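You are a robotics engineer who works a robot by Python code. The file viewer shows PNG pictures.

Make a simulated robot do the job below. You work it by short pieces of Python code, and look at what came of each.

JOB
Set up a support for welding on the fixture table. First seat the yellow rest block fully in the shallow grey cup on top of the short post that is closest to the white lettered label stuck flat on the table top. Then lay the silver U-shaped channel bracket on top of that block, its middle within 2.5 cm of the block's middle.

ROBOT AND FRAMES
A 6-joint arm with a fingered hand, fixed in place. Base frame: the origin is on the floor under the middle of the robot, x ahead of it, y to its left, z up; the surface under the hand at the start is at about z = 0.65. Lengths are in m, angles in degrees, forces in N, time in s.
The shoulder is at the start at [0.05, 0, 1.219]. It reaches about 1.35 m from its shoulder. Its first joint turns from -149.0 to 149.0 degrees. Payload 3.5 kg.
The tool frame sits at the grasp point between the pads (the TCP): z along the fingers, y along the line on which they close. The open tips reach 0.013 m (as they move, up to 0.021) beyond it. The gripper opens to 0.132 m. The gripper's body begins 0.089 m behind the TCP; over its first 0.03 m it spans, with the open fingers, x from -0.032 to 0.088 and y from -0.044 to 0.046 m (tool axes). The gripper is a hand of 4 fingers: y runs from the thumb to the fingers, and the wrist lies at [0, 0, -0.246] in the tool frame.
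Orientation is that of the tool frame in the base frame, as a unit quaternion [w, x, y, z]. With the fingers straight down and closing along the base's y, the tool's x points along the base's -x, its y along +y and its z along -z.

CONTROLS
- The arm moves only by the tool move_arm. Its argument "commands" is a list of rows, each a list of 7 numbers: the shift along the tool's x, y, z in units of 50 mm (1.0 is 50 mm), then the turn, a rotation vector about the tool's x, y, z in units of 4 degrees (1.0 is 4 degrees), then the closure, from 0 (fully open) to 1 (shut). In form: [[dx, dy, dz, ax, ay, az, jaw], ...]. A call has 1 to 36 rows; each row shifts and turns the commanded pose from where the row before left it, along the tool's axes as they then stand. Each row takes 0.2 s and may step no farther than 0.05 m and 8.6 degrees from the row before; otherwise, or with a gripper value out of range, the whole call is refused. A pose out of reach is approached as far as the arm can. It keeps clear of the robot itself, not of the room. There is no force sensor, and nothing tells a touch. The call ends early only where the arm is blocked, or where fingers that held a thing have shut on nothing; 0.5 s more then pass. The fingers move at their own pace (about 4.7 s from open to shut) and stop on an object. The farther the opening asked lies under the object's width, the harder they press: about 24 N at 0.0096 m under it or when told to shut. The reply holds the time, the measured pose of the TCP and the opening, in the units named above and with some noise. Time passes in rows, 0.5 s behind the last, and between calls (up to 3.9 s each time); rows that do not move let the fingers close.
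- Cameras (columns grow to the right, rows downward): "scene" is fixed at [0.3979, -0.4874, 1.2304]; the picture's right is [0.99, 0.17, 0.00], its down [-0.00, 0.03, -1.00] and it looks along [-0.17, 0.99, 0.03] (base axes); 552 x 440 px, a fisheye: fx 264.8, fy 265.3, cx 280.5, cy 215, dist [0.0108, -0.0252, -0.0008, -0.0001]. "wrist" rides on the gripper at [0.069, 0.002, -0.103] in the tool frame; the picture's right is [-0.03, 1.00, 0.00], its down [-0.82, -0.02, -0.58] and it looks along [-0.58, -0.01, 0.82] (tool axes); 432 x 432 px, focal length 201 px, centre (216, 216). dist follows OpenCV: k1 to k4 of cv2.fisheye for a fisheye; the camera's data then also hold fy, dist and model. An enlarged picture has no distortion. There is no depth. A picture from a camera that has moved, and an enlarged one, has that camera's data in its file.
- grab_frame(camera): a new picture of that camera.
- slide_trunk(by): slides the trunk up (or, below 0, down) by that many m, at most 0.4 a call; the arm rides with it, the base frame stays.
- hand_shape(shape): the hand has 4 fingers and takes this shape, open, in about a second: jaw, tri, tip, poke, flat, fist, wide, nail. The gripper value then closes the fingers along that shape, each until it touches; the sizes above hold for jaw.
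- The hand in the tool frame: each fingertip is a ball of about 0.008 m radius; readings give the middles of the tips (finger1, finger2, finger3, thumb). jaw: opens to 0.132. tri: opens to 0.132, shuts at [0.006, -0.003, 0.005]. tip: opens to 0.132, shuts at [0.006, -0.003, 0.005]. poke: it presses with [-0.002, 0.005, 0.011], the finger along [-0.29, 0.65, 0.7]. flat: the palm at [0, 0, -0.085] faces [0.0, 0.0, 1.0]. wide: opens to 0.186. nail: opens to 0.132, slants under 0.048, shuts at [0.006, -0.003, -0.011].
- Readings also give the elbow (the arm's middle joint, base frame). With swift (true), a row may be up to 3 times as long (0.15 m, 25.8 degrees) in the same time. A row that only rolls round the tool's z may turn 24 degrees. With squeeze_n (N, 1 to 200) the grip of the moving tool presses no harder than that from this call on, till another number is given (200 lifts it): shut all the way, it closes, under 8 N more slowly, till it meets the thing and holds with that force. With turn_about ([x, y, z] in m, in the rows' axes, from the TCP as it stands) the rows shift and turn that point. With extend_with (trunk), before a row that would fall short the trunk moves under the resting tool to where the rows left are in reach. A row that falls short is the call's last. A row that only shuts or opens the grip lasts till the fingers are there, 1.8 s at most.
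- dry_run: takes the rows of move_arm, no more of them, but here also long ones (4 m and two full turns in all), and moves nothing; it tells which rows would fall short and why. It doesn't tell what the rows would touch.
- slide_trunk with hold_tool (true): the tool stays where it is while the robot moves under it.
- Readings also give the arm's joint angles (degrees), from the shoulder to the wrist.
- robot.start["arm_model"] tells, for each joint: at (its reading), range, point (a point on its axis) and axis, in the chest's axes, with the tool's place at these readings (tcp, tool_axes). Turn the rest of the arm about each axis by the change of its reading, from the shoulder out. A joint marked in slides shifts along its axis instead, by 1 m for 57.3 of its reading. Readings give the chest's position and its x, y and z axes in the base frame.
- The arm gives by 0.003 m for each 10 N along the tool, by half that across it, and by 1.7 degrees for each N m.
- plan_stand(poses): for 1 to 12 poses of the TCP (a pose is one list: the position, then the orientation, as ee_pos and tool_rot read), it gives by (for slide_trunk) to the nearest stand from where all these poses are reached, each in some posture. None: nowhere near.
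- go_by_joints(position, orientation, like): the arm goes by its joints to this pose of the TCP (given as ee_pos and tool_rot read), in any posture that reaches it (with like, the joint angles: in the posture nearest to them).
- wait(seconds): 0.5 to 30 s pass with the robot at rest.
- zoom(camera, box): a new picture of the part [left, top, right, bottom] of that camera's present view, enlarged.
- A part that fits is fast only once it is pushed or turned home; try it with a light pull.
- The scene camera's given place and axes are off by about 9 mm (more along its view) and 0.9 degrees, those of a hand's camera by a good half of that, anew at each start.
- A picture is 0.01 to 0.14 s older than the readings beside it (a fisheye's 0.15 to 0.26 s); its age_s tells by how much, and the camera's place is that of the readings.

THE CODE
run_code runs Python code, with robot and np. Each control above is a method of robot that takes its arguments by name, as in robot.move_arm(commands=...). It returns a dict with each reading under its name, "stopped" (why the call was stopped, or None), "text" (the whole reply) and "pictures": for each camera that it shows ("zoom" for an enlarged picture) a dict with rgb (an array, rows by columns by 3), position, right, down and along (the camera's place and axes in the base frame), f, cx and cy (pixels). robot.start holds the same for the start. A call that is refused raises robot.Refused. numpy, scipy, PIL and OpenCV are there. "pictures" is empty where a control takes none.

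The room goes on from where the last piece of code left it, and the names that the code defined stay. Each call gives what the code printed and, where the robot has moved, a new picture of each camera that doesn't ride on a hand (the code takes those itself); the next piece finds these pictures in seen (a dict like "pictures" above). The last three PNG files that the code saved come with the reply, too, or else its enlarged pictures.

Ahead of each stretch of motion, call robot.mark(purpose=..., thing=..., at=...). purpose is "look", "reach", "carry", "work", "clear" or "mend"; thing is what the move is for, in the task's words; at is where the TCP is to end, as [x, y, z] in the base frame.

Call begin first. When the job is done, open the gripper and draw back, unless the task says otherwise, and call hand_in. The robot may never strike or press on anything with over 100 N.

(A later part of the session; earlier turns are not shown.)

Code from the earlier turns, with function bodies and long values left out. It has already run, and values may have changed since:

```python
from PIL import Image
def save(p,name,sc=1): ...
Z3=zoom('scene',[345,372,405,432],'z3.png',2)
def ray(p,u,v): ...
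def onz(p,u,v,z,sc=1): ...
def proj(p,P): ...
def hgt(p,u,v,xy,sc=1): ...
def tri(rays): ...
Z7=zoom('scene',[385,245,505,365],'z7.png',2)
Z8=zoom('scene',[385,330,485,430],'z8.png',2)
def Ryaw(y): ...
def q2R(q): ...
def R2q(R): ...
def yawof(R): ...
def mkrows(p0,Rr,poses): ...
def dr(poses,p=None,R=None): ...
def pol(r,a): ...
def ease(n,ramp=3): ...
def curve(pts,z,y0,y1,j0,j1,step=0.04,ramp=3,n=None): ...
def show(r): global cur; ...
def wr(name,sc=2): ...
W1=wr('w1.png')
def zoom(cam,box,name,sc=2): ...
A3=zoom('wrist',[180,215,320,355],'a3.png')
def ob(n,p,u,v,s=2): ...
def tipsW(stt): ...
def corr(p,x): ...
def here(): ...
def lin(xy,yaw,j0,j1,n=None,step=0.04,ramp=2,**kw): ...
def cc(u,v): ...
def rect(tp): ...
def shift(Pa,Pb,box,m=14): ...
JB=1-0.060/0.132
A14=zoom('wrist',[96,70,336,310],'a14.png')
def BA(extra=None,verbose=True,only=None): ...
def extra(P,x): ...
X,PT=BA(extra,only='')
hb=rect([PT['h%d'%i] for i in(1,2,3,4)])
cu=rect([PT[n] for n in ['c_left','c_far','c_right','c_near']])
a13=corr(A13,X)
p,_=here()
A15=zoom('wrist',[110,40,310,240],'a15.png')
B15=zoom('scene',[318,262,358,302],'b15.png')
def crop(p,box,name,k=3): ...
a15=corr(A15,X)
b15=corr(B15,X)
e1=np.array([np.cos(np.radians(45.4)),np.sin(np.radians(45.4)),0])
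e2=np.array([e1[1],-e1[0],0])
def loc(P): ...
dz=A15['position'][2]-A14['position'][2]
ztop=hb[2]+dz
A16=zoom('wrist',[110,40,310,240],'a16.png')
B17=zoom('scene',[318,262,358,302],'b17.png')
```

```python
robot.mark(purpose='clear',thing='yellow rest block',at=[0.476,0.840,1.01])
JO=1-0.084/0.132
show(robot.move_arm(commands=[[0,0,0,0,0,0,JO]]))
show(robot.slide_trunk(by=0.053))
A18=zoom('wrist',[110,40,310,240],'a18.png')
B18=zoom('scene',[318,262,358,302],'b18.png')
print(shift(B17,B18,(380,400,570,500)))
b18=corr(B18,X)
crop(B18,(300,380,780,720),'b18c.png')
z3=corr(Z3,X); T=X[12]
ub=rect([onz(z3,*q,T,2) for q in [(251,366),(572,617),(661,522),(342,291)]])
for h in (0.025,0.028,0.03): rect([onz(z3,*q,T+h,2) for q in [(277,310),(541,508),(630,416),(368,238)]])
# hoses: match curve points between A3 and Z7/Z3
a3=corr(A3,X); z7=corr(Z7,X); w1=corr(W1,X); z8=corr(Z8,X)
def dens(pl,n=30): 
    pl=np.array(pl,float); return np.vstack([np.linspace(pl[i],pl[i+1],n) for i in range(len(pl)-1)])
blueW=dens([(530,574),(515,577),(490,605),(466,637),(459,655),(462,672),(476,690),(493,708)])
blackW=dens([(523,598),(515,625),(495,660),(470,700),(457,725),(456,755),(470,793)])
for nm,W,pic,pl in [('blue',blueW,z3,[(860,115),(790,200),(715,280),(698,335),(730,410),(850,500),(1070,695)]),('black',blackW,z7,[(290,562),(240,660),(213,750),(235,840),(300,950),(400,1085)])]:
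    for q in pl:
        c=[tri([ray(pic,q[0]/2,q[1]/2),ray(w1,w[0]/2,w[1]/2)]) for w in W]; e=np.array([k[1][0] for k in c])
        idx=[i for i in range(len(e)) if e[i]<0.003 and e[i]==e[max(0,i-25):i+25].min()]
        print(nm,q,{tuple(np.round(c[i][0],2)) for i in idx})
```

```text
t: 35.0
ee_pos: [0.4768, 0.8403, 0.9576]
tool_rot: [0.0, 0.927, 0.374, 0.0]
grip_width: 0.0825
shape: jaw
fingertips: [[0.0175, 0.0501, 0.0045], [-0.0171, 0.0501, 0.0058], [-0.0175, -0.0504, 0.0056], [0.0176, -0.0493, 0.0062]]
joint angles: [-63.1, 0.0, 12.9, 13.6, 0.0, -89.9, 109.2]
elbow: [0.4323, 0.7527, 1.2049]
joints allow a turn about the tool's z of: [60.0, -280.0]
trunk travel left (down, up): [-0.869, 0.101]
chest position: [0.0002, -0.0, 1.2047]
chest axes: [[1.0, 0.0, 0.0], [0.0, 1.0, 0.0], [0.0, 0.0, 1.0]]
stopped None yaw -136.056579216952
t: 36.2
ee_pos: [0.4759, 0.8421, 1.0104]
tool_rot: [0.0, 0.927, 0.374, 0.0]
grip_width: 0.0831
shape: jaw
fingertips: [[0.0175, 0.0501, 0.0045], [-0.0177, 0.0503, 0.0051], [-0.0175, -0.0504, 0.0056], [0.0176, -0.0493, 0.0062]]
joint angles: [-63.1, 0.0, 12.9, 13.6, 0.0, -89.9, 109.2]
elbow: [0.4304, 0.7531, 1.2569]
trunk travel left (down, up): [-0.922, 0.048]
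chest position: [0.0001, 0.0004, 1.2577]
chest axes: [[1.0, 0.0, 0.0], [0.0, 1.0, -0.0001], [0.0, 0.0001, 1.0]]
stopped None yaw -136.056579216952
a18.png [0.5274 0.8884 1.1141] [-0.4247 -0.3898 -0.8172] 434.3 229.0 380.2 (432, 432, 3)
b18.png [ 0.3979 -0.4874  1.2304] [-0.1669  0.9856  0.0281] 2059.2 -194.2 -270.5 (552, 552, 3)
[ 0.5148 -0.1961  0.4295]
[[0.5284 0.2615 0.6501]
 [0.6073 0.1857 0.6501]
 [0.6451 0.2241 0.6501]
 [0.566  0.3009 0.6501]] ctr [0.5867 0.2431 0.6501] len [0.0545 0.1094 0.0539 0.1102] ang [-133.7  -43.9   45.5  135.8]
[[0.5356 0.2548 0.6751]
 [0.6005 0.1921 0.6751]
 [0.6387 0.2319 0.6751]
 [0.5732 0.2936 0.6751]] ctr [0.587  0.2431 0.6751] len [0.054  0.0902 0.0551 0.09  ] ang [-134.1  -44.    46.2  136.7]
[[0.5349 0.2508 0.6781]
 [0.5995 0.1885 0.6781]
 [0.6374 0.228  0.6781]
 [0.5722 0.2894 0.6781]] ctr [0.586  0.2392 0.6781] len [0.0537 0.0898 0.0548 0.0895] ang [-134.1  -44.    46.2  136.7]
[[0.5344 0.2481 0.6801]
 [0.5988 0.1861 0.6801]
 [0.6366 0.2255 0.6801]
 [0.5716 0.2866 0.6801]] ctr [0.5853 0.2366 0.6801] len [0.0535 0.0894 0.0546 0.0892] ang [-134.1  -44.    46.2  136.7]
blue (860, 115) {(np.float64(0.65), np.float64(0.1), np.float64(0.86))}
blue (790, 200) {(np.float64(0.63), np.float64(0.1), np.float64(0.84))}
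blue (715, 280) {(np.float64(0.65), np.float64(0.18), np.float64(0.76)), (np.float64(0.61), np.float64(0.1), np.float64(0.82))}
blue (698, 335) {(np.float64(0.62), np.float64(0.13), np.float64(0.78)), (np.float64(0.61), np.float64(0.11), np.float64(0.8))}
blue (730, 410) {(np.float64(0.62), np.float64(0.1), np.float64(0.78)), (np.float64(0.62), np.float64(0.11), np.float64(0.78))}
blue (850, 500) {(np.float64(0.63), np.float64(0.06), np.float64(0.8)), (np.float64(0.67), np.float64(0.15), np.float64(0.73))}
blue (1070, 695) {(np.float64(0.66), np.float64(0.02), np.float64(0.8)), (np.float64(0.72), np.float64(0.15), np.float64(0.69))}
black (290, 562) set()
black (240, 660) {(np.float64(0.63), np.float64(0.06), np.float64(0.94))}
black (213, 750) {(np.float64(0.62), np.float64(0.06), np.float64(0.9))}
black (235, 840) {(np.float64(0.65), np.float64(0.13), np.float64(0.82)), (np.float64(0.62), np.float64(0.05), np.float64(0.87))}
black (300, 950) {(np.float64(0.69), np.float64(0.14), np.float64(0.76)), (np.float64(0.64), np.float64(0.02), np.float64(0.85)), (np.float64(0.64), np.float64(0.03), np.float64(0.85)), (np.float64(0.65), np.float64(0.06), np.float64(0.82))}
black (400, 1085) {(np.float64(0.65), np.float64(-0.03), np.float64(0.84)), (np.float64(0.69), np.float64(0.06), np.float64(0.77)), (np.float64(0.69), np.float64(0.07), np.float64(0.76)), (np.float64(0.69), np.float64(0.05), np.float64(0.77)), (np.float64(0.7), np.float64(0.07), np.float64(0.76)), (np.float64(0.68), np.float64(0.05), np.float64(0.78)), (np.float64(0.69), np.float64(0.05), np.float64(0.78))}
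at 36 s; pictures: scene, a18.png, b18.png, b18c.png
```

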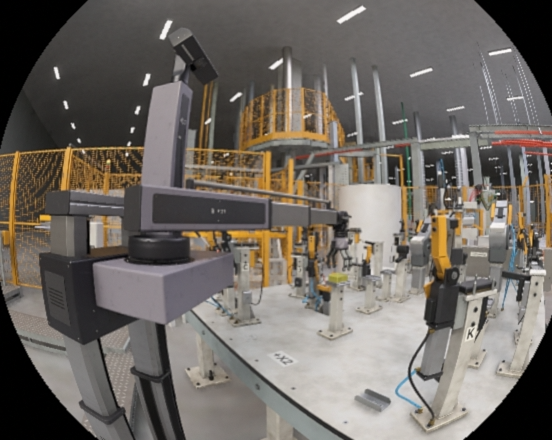

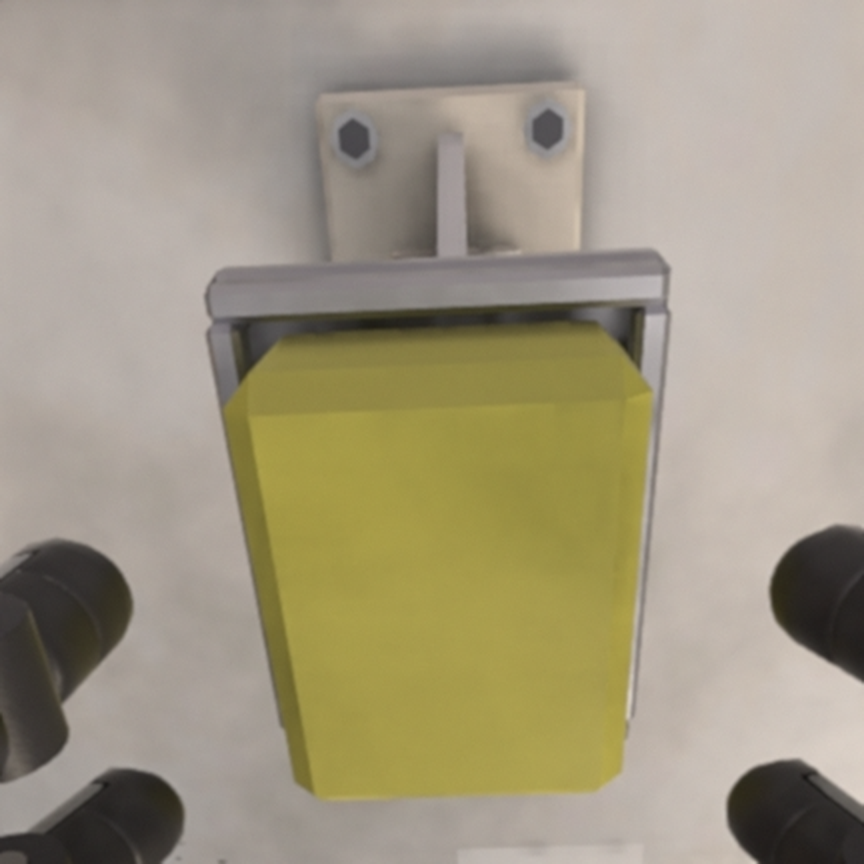

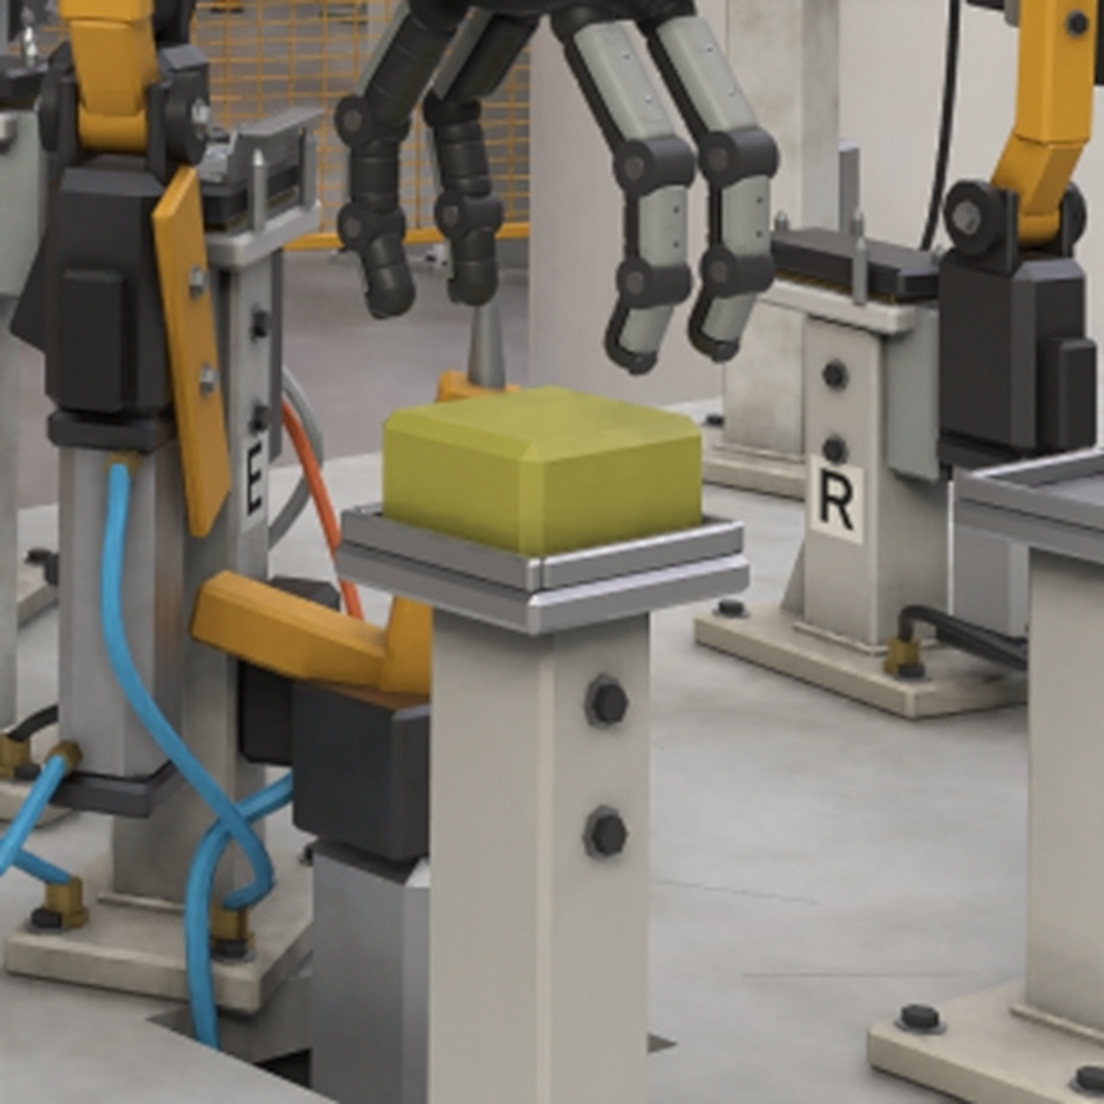

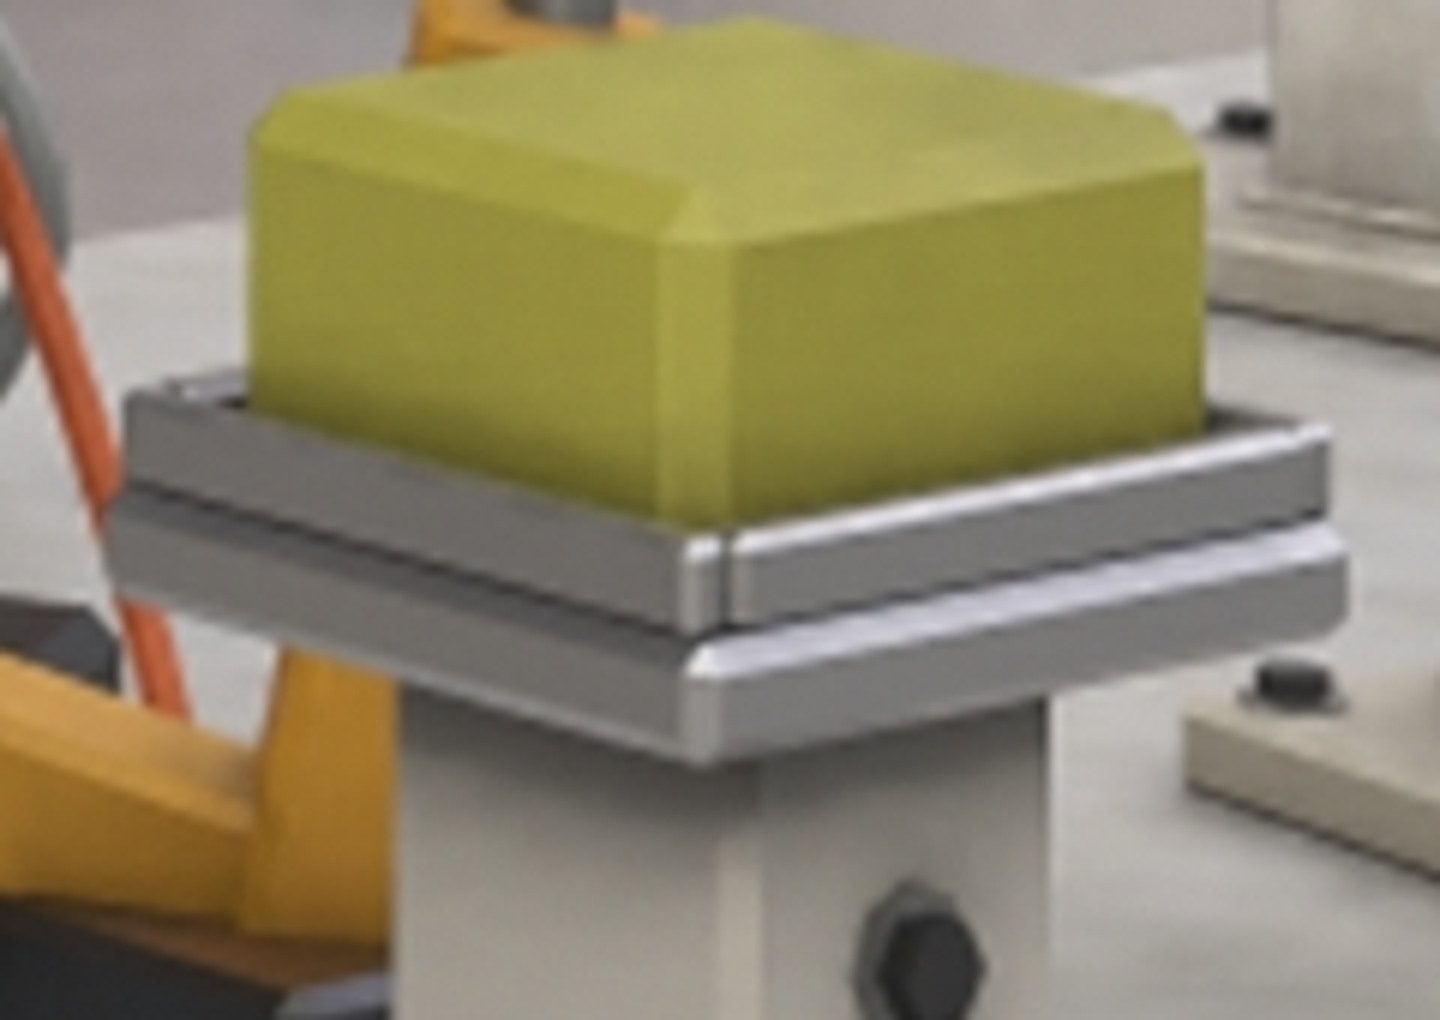

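```python
K1=zoom('scene',[400,205,510,335],'k1.png'); k1=corr(K1,X)
print('cyl plate far-left corner',tri([ray(z7,266/2,808/2),ray(a3,428/2,812/2)]))
print('fitting',tri([ray(z7,266/2,786/2),ray(w1,497/2,709/2)]))
for q in [(552,797),(585,795),(583,765),(548,700)]:
    o,d=ray(w1,q[0]/2,q[1]/2); print(q,[o+d*(y-o[1])/d[1] for y in (0.12,0.16,0.2)])
for q in [(222,300),(247,368),(275,282)]:
    o,d=ray(z7,q[0]/2,q[1]/2); print(q,[o+d*(y-o[1])/d[1] for y in (0.08,0.12,0.16,0.2)])
a18=corr(A18,X)
BT=rect([tri([ray(a18,a[0]/2,a[1]/2),ray(b18,150+b[0]/6,190+b[1]/6)])[0] for a,b in zip([(249,418),(624,399),(596,792),(318,799)],[(755,18),(1160,108),(695,188),(288,92)])])
```

```text
k1.png [ 0.3979 -0.4874  1.2304] [-0.1669  0.9856  0.0281] 632.4 -306.6 68.2 (552, 552, 3)
cyl plate far-left corner (array([0.6603, 0.1082, 0.8478]), [0.0005, 0.0005])
fitting (array([0.6579, 0.1014, 0.863 ]), [0.0002, 0.0002])
(552, 797) [array([0.7024, 0.12  , 0.9483]), array([0.6811, 0.16  , 0.9579]), array([0.6599, 0.2   , 0.9674])]
(585, 795) [array([0.743 , 0.12  , 0.9443]), array([0.7186, 0.16  , 0.9541]), array([0.6942, 0.2   , 0.964 ])]
(583, 765) [array([0.7495, 0.12  , 0.9175]), array([0.7246, 0.16  , 0.9294]), array([0.6997, 0.2   , 0.9413])]
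(548, 700) [array([0.7217, 0.12  , 0.8534]), array([0.6989, 0.16  , 0.8702]), array([0.6762, 0.2   , 0.8871])]
(222, 300) [array([0.6307, 0.08  , 1.0962]), array([0.6468, 0.12  , 1.0864]), array([0.663 , 0.16  , 1.0765]), array([0.6792, 0.2   , 1.0667])]
(247, 368) [array([0.6412, 0.08  , 1.0656]), array([0.6581, 0.12  , 1.0536]), array([0.675 , 0.16  , 1.0416]), array([0.6919, 0.2   , 1.0296])]
(275, 282) [array([0.6532, 0.08  , 1.1058]), array([0.671 , 0.12  , 1.0966]), array([0.6887, 0.16  , 1.0875]), array([0.7065, 0.2   , 1.0783])]
[[0.479  0.8862 0.9748]
 [0.5185 0.8473 0.9746]
 [0.4677 0.7958 0.9748]
 [0.4285 0.8345 0.9748]] ctr [0.4734 0.841  0.9747] len [0.0723 0.0554 0.0724 0.0551] ang [  45.7  -44.6 -134.6  135.3]
at 36 s; pictures: k1.png
```

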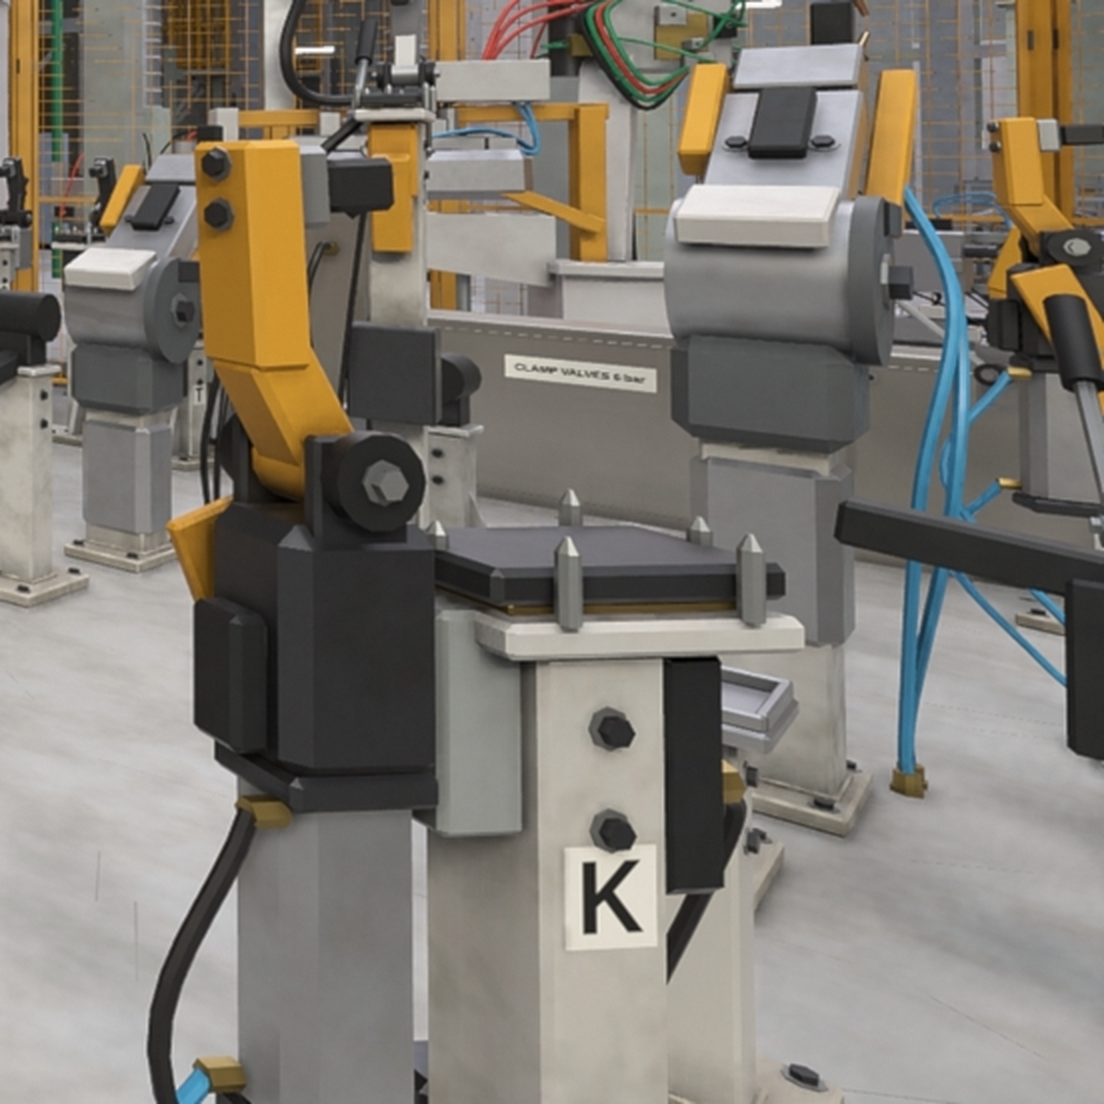

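```python
robot.mark(purpose='reach',thing='silver U-shaped channel bracket',at=[0.587,0.243,0.668])
lin([0.5867,0.2431],-44.0,JO,JO,step=0.04,ramp=3)
W5=wr('w5.png'); W5['cam']='wrist'
A19=zoom('wrist',[160,60,280,180],'a19.png')
B19=zoom('scene',[320,180,480,340],'b19.png')
```

```text
t: 40.4
ee_pos: [0.5881, 0.2419, 1.0117]
tool_rot: [-0.002, 0.373, 0.928, 0.002]
grip_width: 0.0831
shape: jaw
fingertips: [[0.0175, 0.0501, 0.0045], [-0.0177, 0.0503, 0.0051], [-0.0175, -0.0504, 0.0056], [0.0176, -0.0493, 0.0062]]
joint angles: [-24.1, 0.0, 2.8, 3.4, 0.4, -90.0, -22.0]
elbow: [0.4966, 0.201, 1.2566]
joints allow a turn about the tool's z of: [190.0, -150.0]
trunk travel left (down, up): [-0.922, 0.048]
chest position: [0.0001, 0.0003, 1.2577]
chest axes: [[1.0, 0.0, 0.0], [0.0, 1.0, 0.0], [0.0, 0.0, 1.0]]
stopped None yaw -43.794631918675
w5.png [0.5403 0.2911 1.1154] [ 0.4029 -0.4066 -0.82  ] [0.7125 0.7016 0.0024]
a19.png [0.5403 0.2911 1.1154] [ 0.4029 -0.4066 -0.82  ] 723.8 201.6 561.6 (432, 432, 3)
b19.png [ 0.3979 -0.4874  1.2304] [-0.1669  0.9856  0.0281] 608.0 -92.2 125.1 (552, 552, 3)
at 40 s; pictures: scene, w5.png, a19.png, b19.png
```

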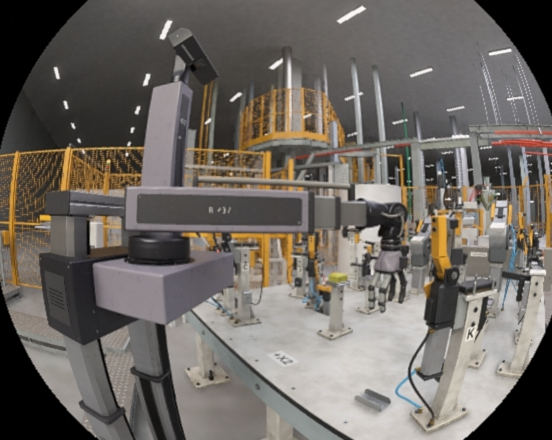

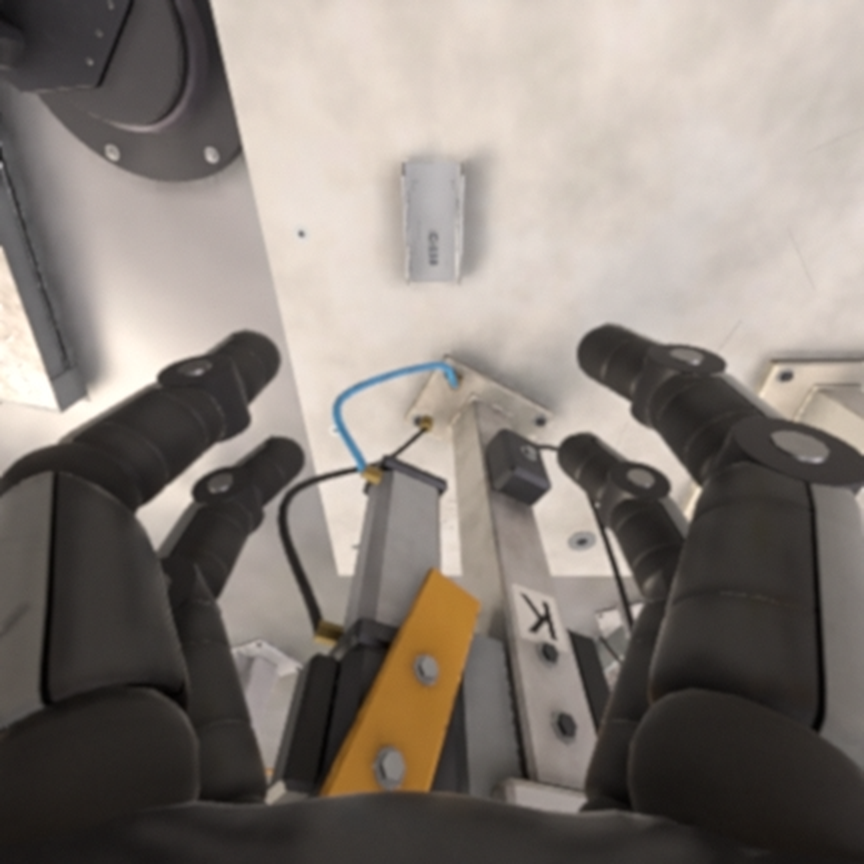

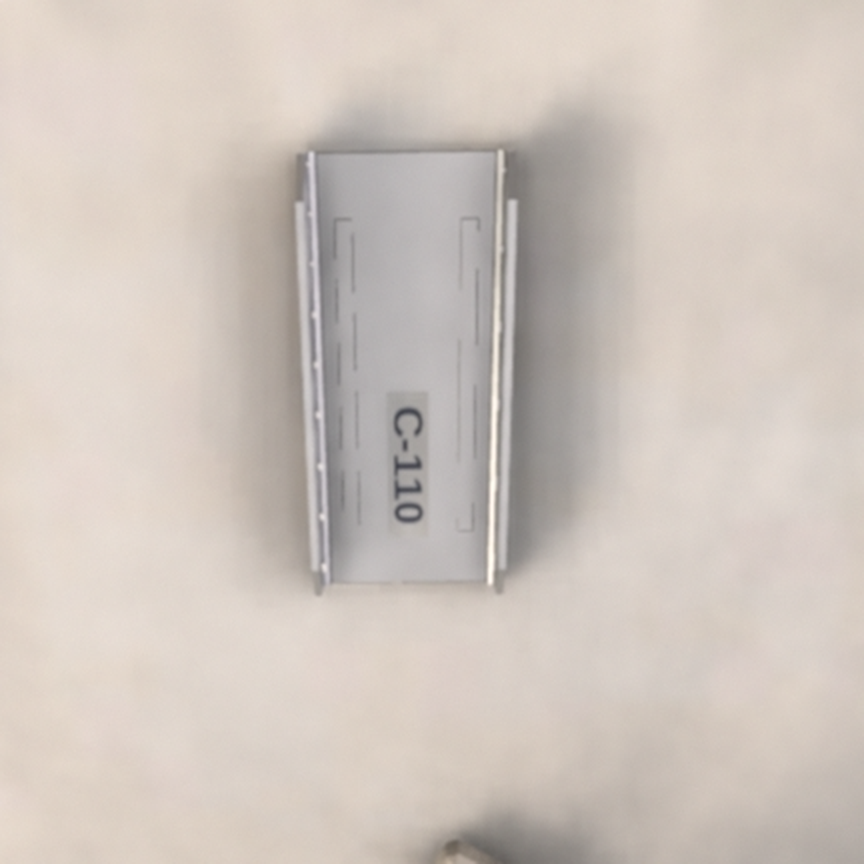

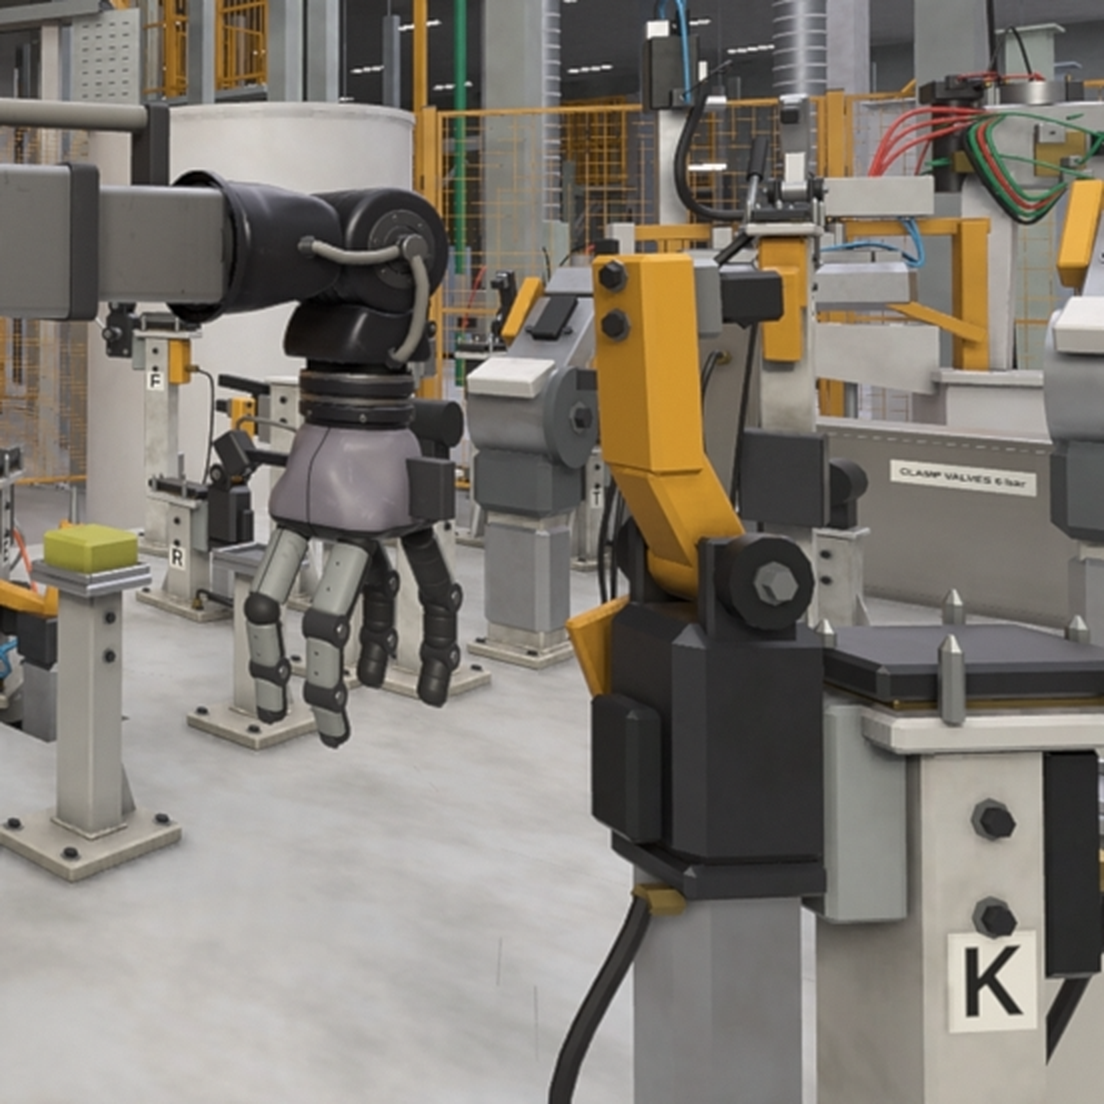

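```python
a19=corr(A19,X); w5=corr(W5,X)
uc=rect([tri([ray(a19,a[0]/2,a[1]/2),ray(z3,b[0]/2,b[1]/2)])[0] for a,b in zip([(298,202),(314,571),(504,570),(513,200)],[(277,310),(541,508),(630,416),(368,238)])])
og=tri([ray(w5,434/2,568/2),ray(w1,552/2,797/2)]); print('orange',og,np.linalg.norm(og[0][:2]-uc[:2]))
p,_=here(); print(uc-p)
if np.linalg.norm(uc[:2]-p[:2])<0.004 and np.linalg.norm(og[0][:2]-uc[:2])>0.1:
    show(robot.slide_trunk(by=0.6685-1.0112))
    A20=zoom('wrist',[96,70,336,310],'a20.png')
    B20=zoom('scene',[345,365,405,425],'b20.png')
```

```text
[[0.5369 0.2545 0.6751]
 [0.6015 0.1912 0.6759]
 [0.6398 0.2304 0.6765]
 [0.5749 0.2935 0.6751]] ctr [0.5883 0.2424 0.6757] len [0.0544 0.0905 0.0548 0.0905] ang [-134.3  -44.4   45.7  135.8]
orange (array([0.6955, 0.1356, 0.9526]), [0.0014, 0.0014]) 0.15134860001684056
[ 0.0002  0.0005 -0.336 ]
t: 44.7
ee_pos: [0.5865, 0.2419, 0.6663]
tool_rot: [-0.001, 0.376, 0.927, 0.001]
grip_width: 0.0831
shape: jaw
fingertips: [[0.0175, 0.0501, 0.0045], [-0.0177, 0.0503, 0.0051], [-0.0175, -0.0504, 0.0056], [0.0176, -0.0493, 0.0062]]
joint angles: [-24.2, 0.0, 2.8, 3.4, 0.3, -90.0, -21.8]
elbow: [0.4945, 0.1994, 0.9156]
trunk travel left (down, up): [-0.579, 0.391]
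chest position: [0.0014, -0.0004, 0.9138]
chest axes: [[1.0, 0.0, 0.0], [0.0, 1.0, 0.0], [0.0, 0.0, 1.0]]
stopped None yaw -44.15596543113403
a20.png [0.5398 0.292  0.7718] [ 0.4046 -0.4073 -0.8188] 361.9 216.0 262.8 (432, 432, 3)
b20.png [ 0.3979 -0.4874  1.2304] [-0.1669  0.9856  0.0281] 1096.2 -252.8 -712.0 (552, 552, 3)
at 45 s; pictures: scene, a20.png, b20.png
```

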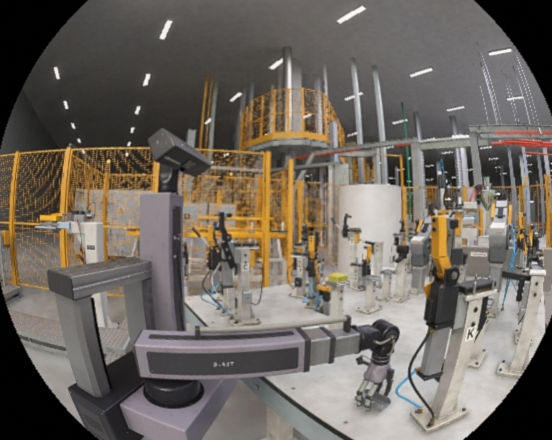

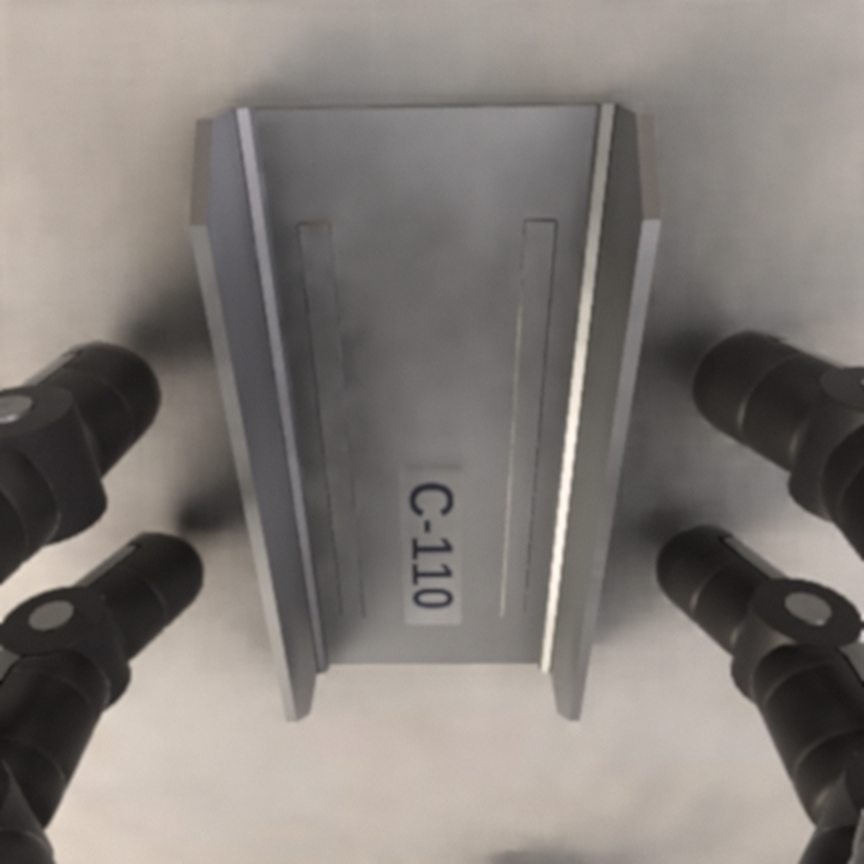

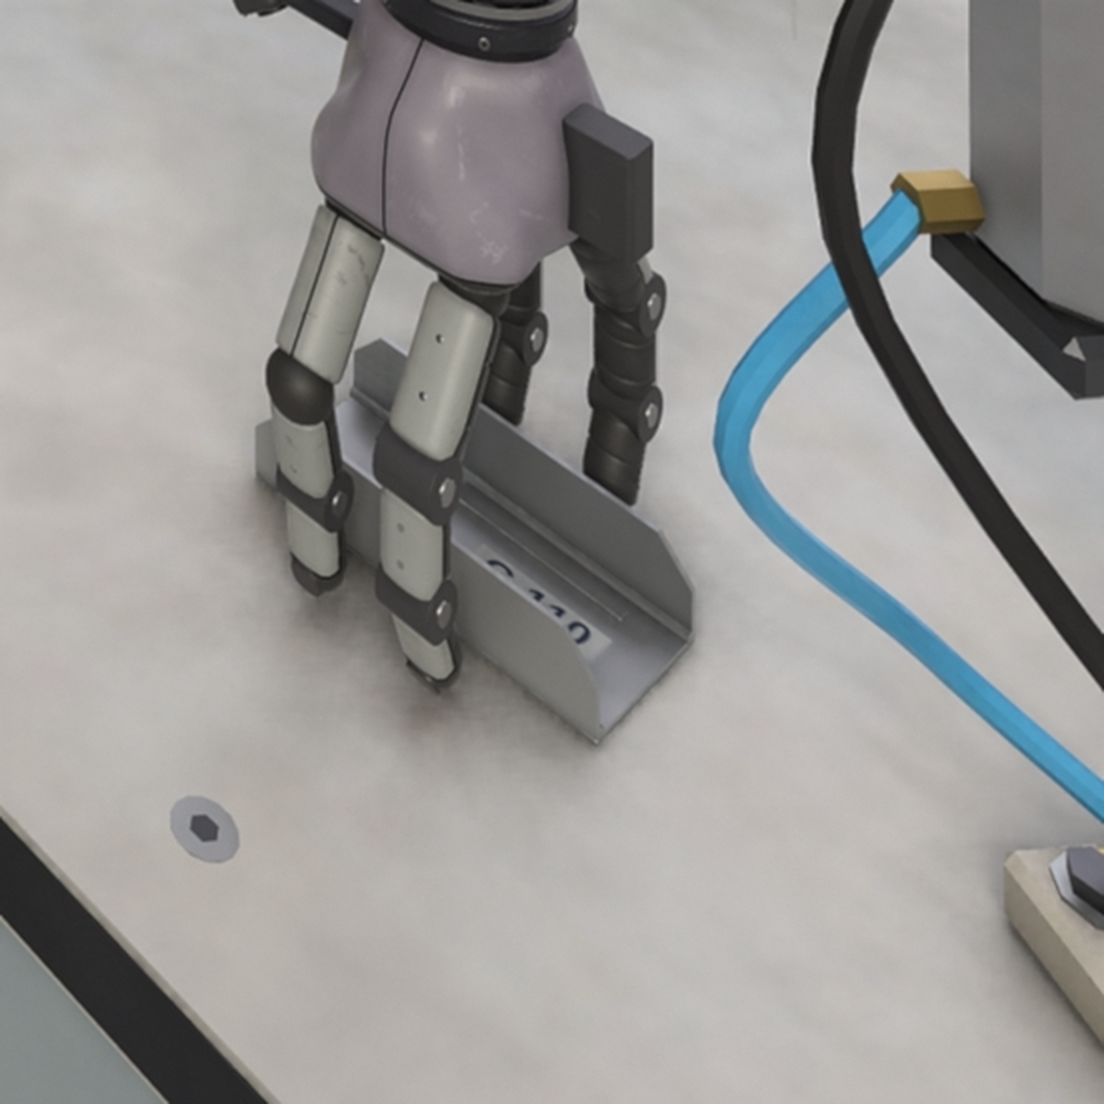

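```python
a20=corr(A20,X)
uc=rect([onz(a20,*q,0.6757,2) for q in [(190,225),(286,720),(580,720),(661,219)]])
wd=np.linalg.norm(onz(a20,190,225,0.6757,2)-onz(a20,661,219,0.6757,2))
JU=1-(wd-0.006)/0.132
show(robot.move_arm(commands=[[0,0,0,0,0,0,JU],[0,0,0,0,0,0,JU]]))
zg=cur['chest position'][2]
A21=zoom('wrist',[96,70,336,310],'a21.png')
robot.mark(purpose='carry',thing='silver U-shaped channel bracket',at=[float(BT[0]),float(BT[1]),0.992])
if cur['grip_width']>wd-0.0055:
    show(robot.slide_trunk(by=0.015))
    A22=zoom('wrist',[96,70,336,310],'a22.png')
    B22=zoom('scene',[345,365,405,425],'b22.png')
    print(shift(A21,A22,(380,450,490,640)))
```

```text
[[0.5364 0.2544 0.6757]
 [0.6008 0.1912 0.6757]
 [0.6408 0.2312 0.6757]
 [0.5759 0.2948 0.6757]] ctr [0.5885 0.2429 0.6757] len [0.0565 0.0902 0.0566 0.0909] ang [-134.4  -44.5   44.9  135.6]
t: 46.4
ee_pos: [0.5866, 0.242, 0.6664]
tool_rot: [-0.001, 0.376, 0.927, 0.001]
grip_width: 0.0525
shape: jaw
fingertips: [[0.0182, 0.0337, 0.0046], [-0.0173, 0.0323, 0.0049], [-0.0181, -0.0338, 0.0047], [0.0176, -0.0342, 0.0048]]
joint angles: [-24.2, 0.0, 2.8, 3.4, 0.3, -90.0, -21.8]
elbow: [0.4945, 0.1994, 0.9156]
joints allow a turn about the tool's z of: [190.0, -150.0]
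trunk travel left (down, up): [-0.579, 0.391]
chest position: [0.0015, -0.0004, 0.914]
chest axes: [[1.0, 0.0, -0.0001], [0.0, 1.0, 0.0], [0.0001, 0.0, 1.0]]
stopped None yaw -44.15596543113403
a21.png [0.5399 0.292  0.7719] [ 0.4046 -0.4074 -0.8188] 361.9 216.0 262.8 (432, 432, 3)
t: 47.1
ee_pos: [0.5872, 0.2415, 0.6838]
tool_rot: [-0.001, 0.376, 0.927, 0.001]
grip_width: 0.0525
shape: jaw
fingertips: [[0.0182, 0.0337, 0.0046], [-0.0173, 0.0323, 0.0049], [-0.0181, -0.0338, 0.0047], [0.0176, -0.0342, 0.0048]]
joint angles: [-24.2, 0.0, 2.8, 3.4, 0.3, -90.0, -21.8]
elbow: [0.4969, 0.2015, 0.9307]
trunk travel left (down, up): [-0.594, 0.376]
chest position: [0.0003, 0.0005, 0.9313]
chest axes: [[1.0, 0.0, -0.0001], [0.0, 1.0, 0.0], [0.0001, 0.0, 1.0]]
stopped None yaw -44.15596543113403
a22.png [0.5402 0.2911 0.7888] [ 0.403  -0.4081 -0.8192] 361.9 216.0 262.8 (432, 432, 3)
b22.png [ 0.3979 -0.4874  1.2304] [-0.1669  0.9856  0.0281] 1096.2 -252.8 -712.0 (552, 552, 3)
[ 0.1048 -0.1012  0.9938]
at 47 s; pictures: scene, a21.png, a22.png, b22.png
```

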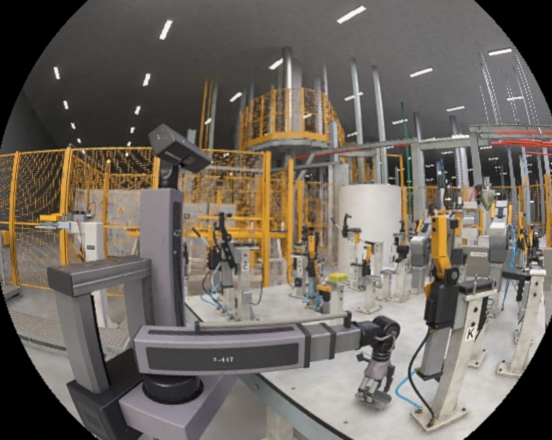

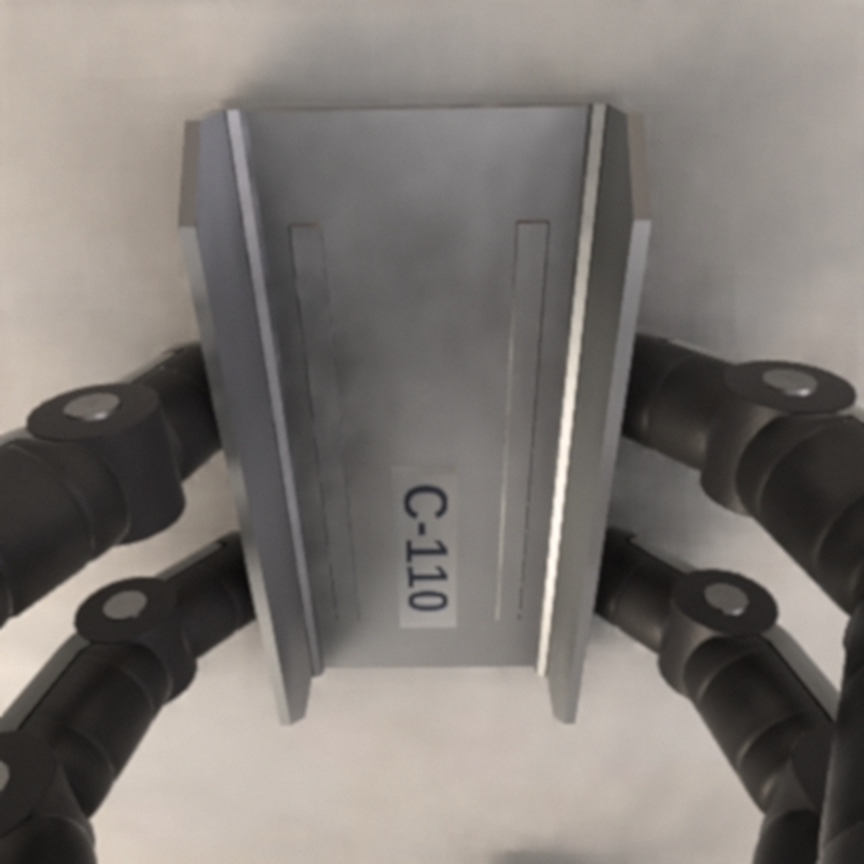

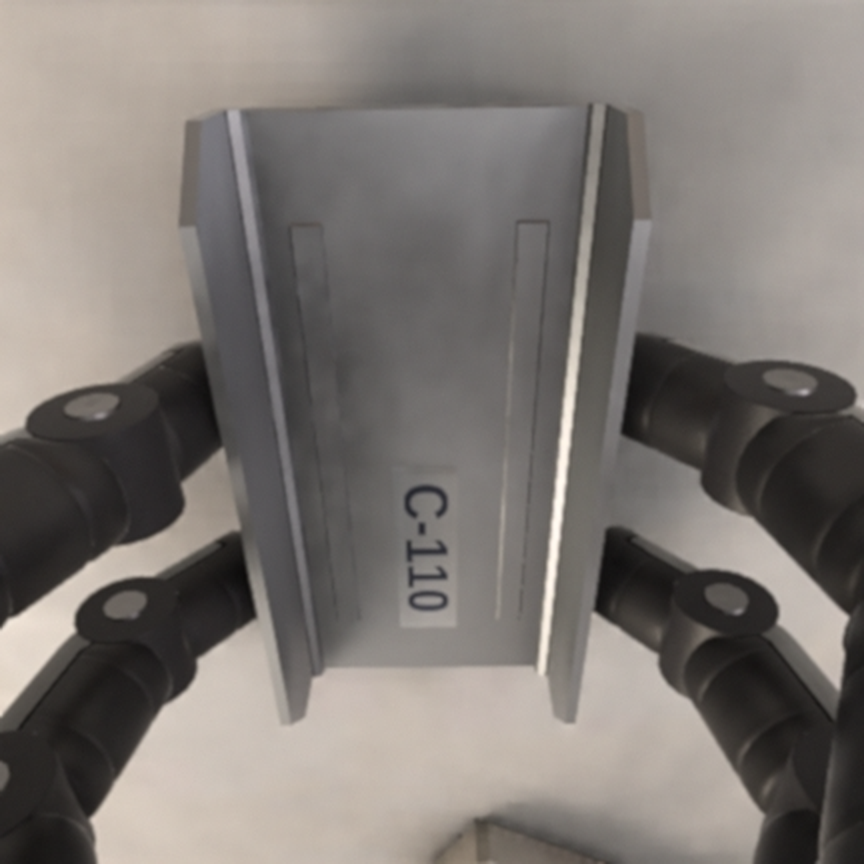

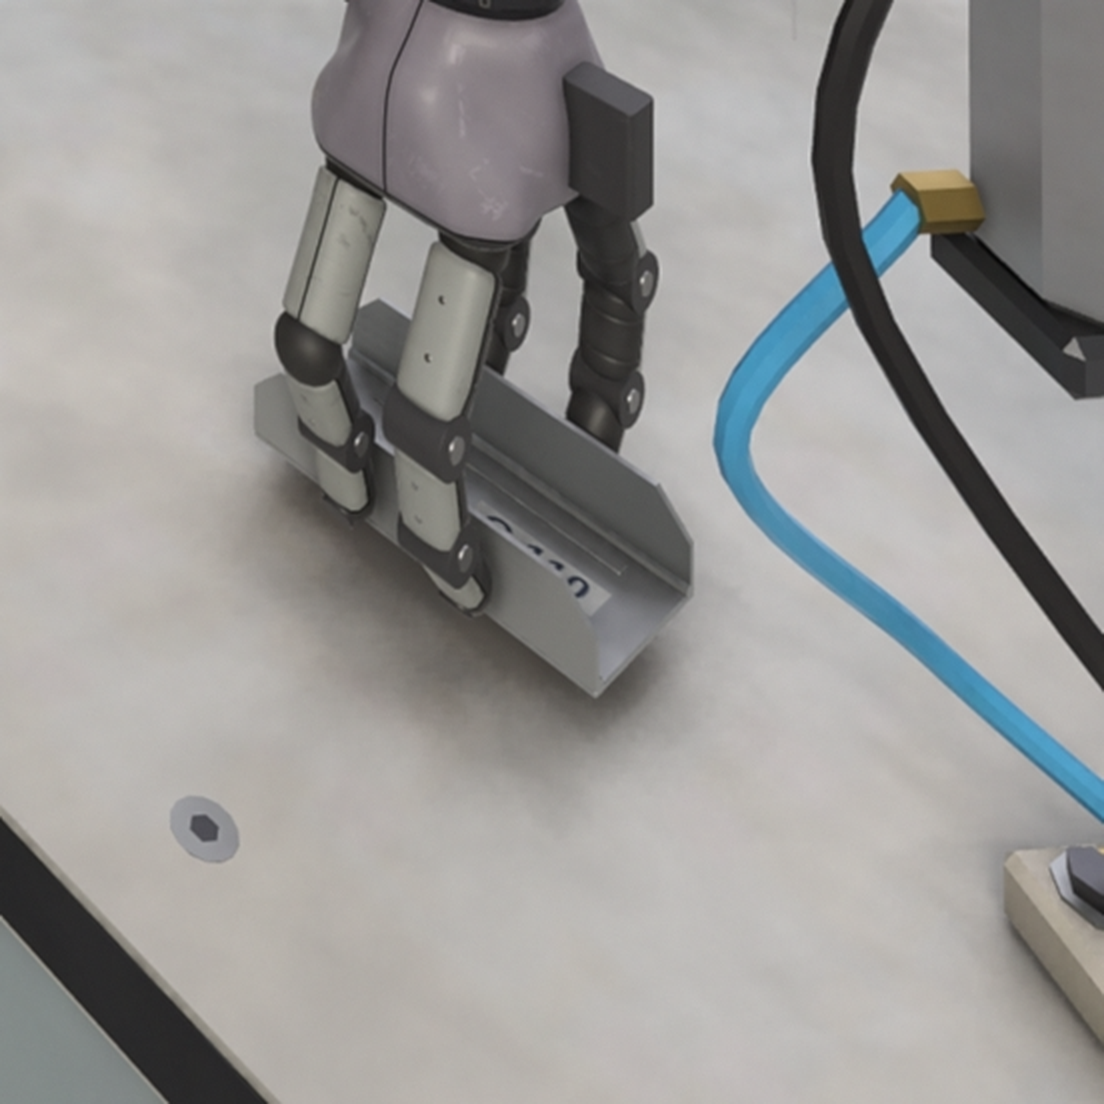

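```python
show(robot.slide_trunk(by=1.02-0.684))
A23=zoom('wrist',[96,70,336,310],'a23.png')
s1=shift(A22,A23,(380,450,490,640)); print(s1)
if cur['stopped'] is None and abs(s1[:2]).max()<4:
    lin([BT[0],BT[1]],45.7,JU,JU,step=0.035,ramp=4)
    A24=zoom('wrist',[96,70,336,310],'a24.png')
    B24=zoom('scene',[314,252,358,296],'b24.png')
    print(shift(A22,A24,(380,450,490,640)))
```

```text
t: 51.3
ee_pos: [0.5864, 0.2415, 1.0196]
tool_rot: [-0.001, 0.376, 0.927, 0.001]
grip_width: 0.0525
shape: jaw
fingertips: [[0.0182, 0.0337, 0.0046], [-0.0173, 0.0323, 0.0049], [-0.0181, -0.0338, 0.0047], [0.0176, -0.0342, 0.0048]]
joint angles: [-24.2, 0.0, 2.8, 3.4, 0.3, -90.0, -21.8]
elbow: [0.495, 0.1987, 1.2685]
trunk travel left (down, up): [-0.93, 0.04]
chest position: [-0.0003, 0.0005, 1.2656]
chest axes: [[1.0, 0.0, -0.0001], [0.0, 1.0, 0.0], [0.0001, 0.0, 1.0]]
stopped None yaw -44.15596543113403
a23.png [0.5396 0.2908 1.1241] [ 0.4052 -0.4089 -0.8177] 361.9 216.0 262.8 (432, 432, 3)
[0.0629 0.0104 0.9148]
t: 54.6
ee_pos: [0.5156, 0.6312, 1.0196]
tool_rot: [0.002, -0.122, 0.992, 0.003]
grip_width: 0.0525
shape: jaw
fingertips: [[0.0182, 0.0337, 0.0046], [-0.0173, 0.0323, 0.0049], [-0.0181, -0.0338, 0.0047], [0.0176, -0.0342, 0.0048]]
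joint angles: [-53.6, 0.0, 8.4, 8.9, 0.1, -89.7, -50.4]
elbow: [0.4544, 0.5509, 1.2643]
out of reach, approached as far as the arm can: row 14 (row 14: the arm can't take that pose from this posture; short by 0.011 m and 2.0 degrees)
joints allow a turn about the tool's z of: [220.0, -120.0]
trunk travel left (down, up): [-0.93, 0.04]
chest position: [-0.0003, 0.0003, 1.2653]
chest axes: [[1.0, 0.0001, -0.0001], [-0.0001, 1.0, 0.0001], [0.0001, -0.0001, 1.0]]
stopped None yaw 14.023236749175084
a24.png [0.4475 0.6145 1.1221] [ 0.5658  0.1307 -0.8141] 361.9 216.0 262.8 (432, 432, 3)
b24.png [ 0.3979 -0.4874  1.2304] [-0.1669  0.9856  0.0281] 2059.2 -176.1 -204.0 (552, 552, 3)
[0.4443 0.1426 0.5846]
at 55 s; pictures: scene, a23.png, a24.png, b24.png
```

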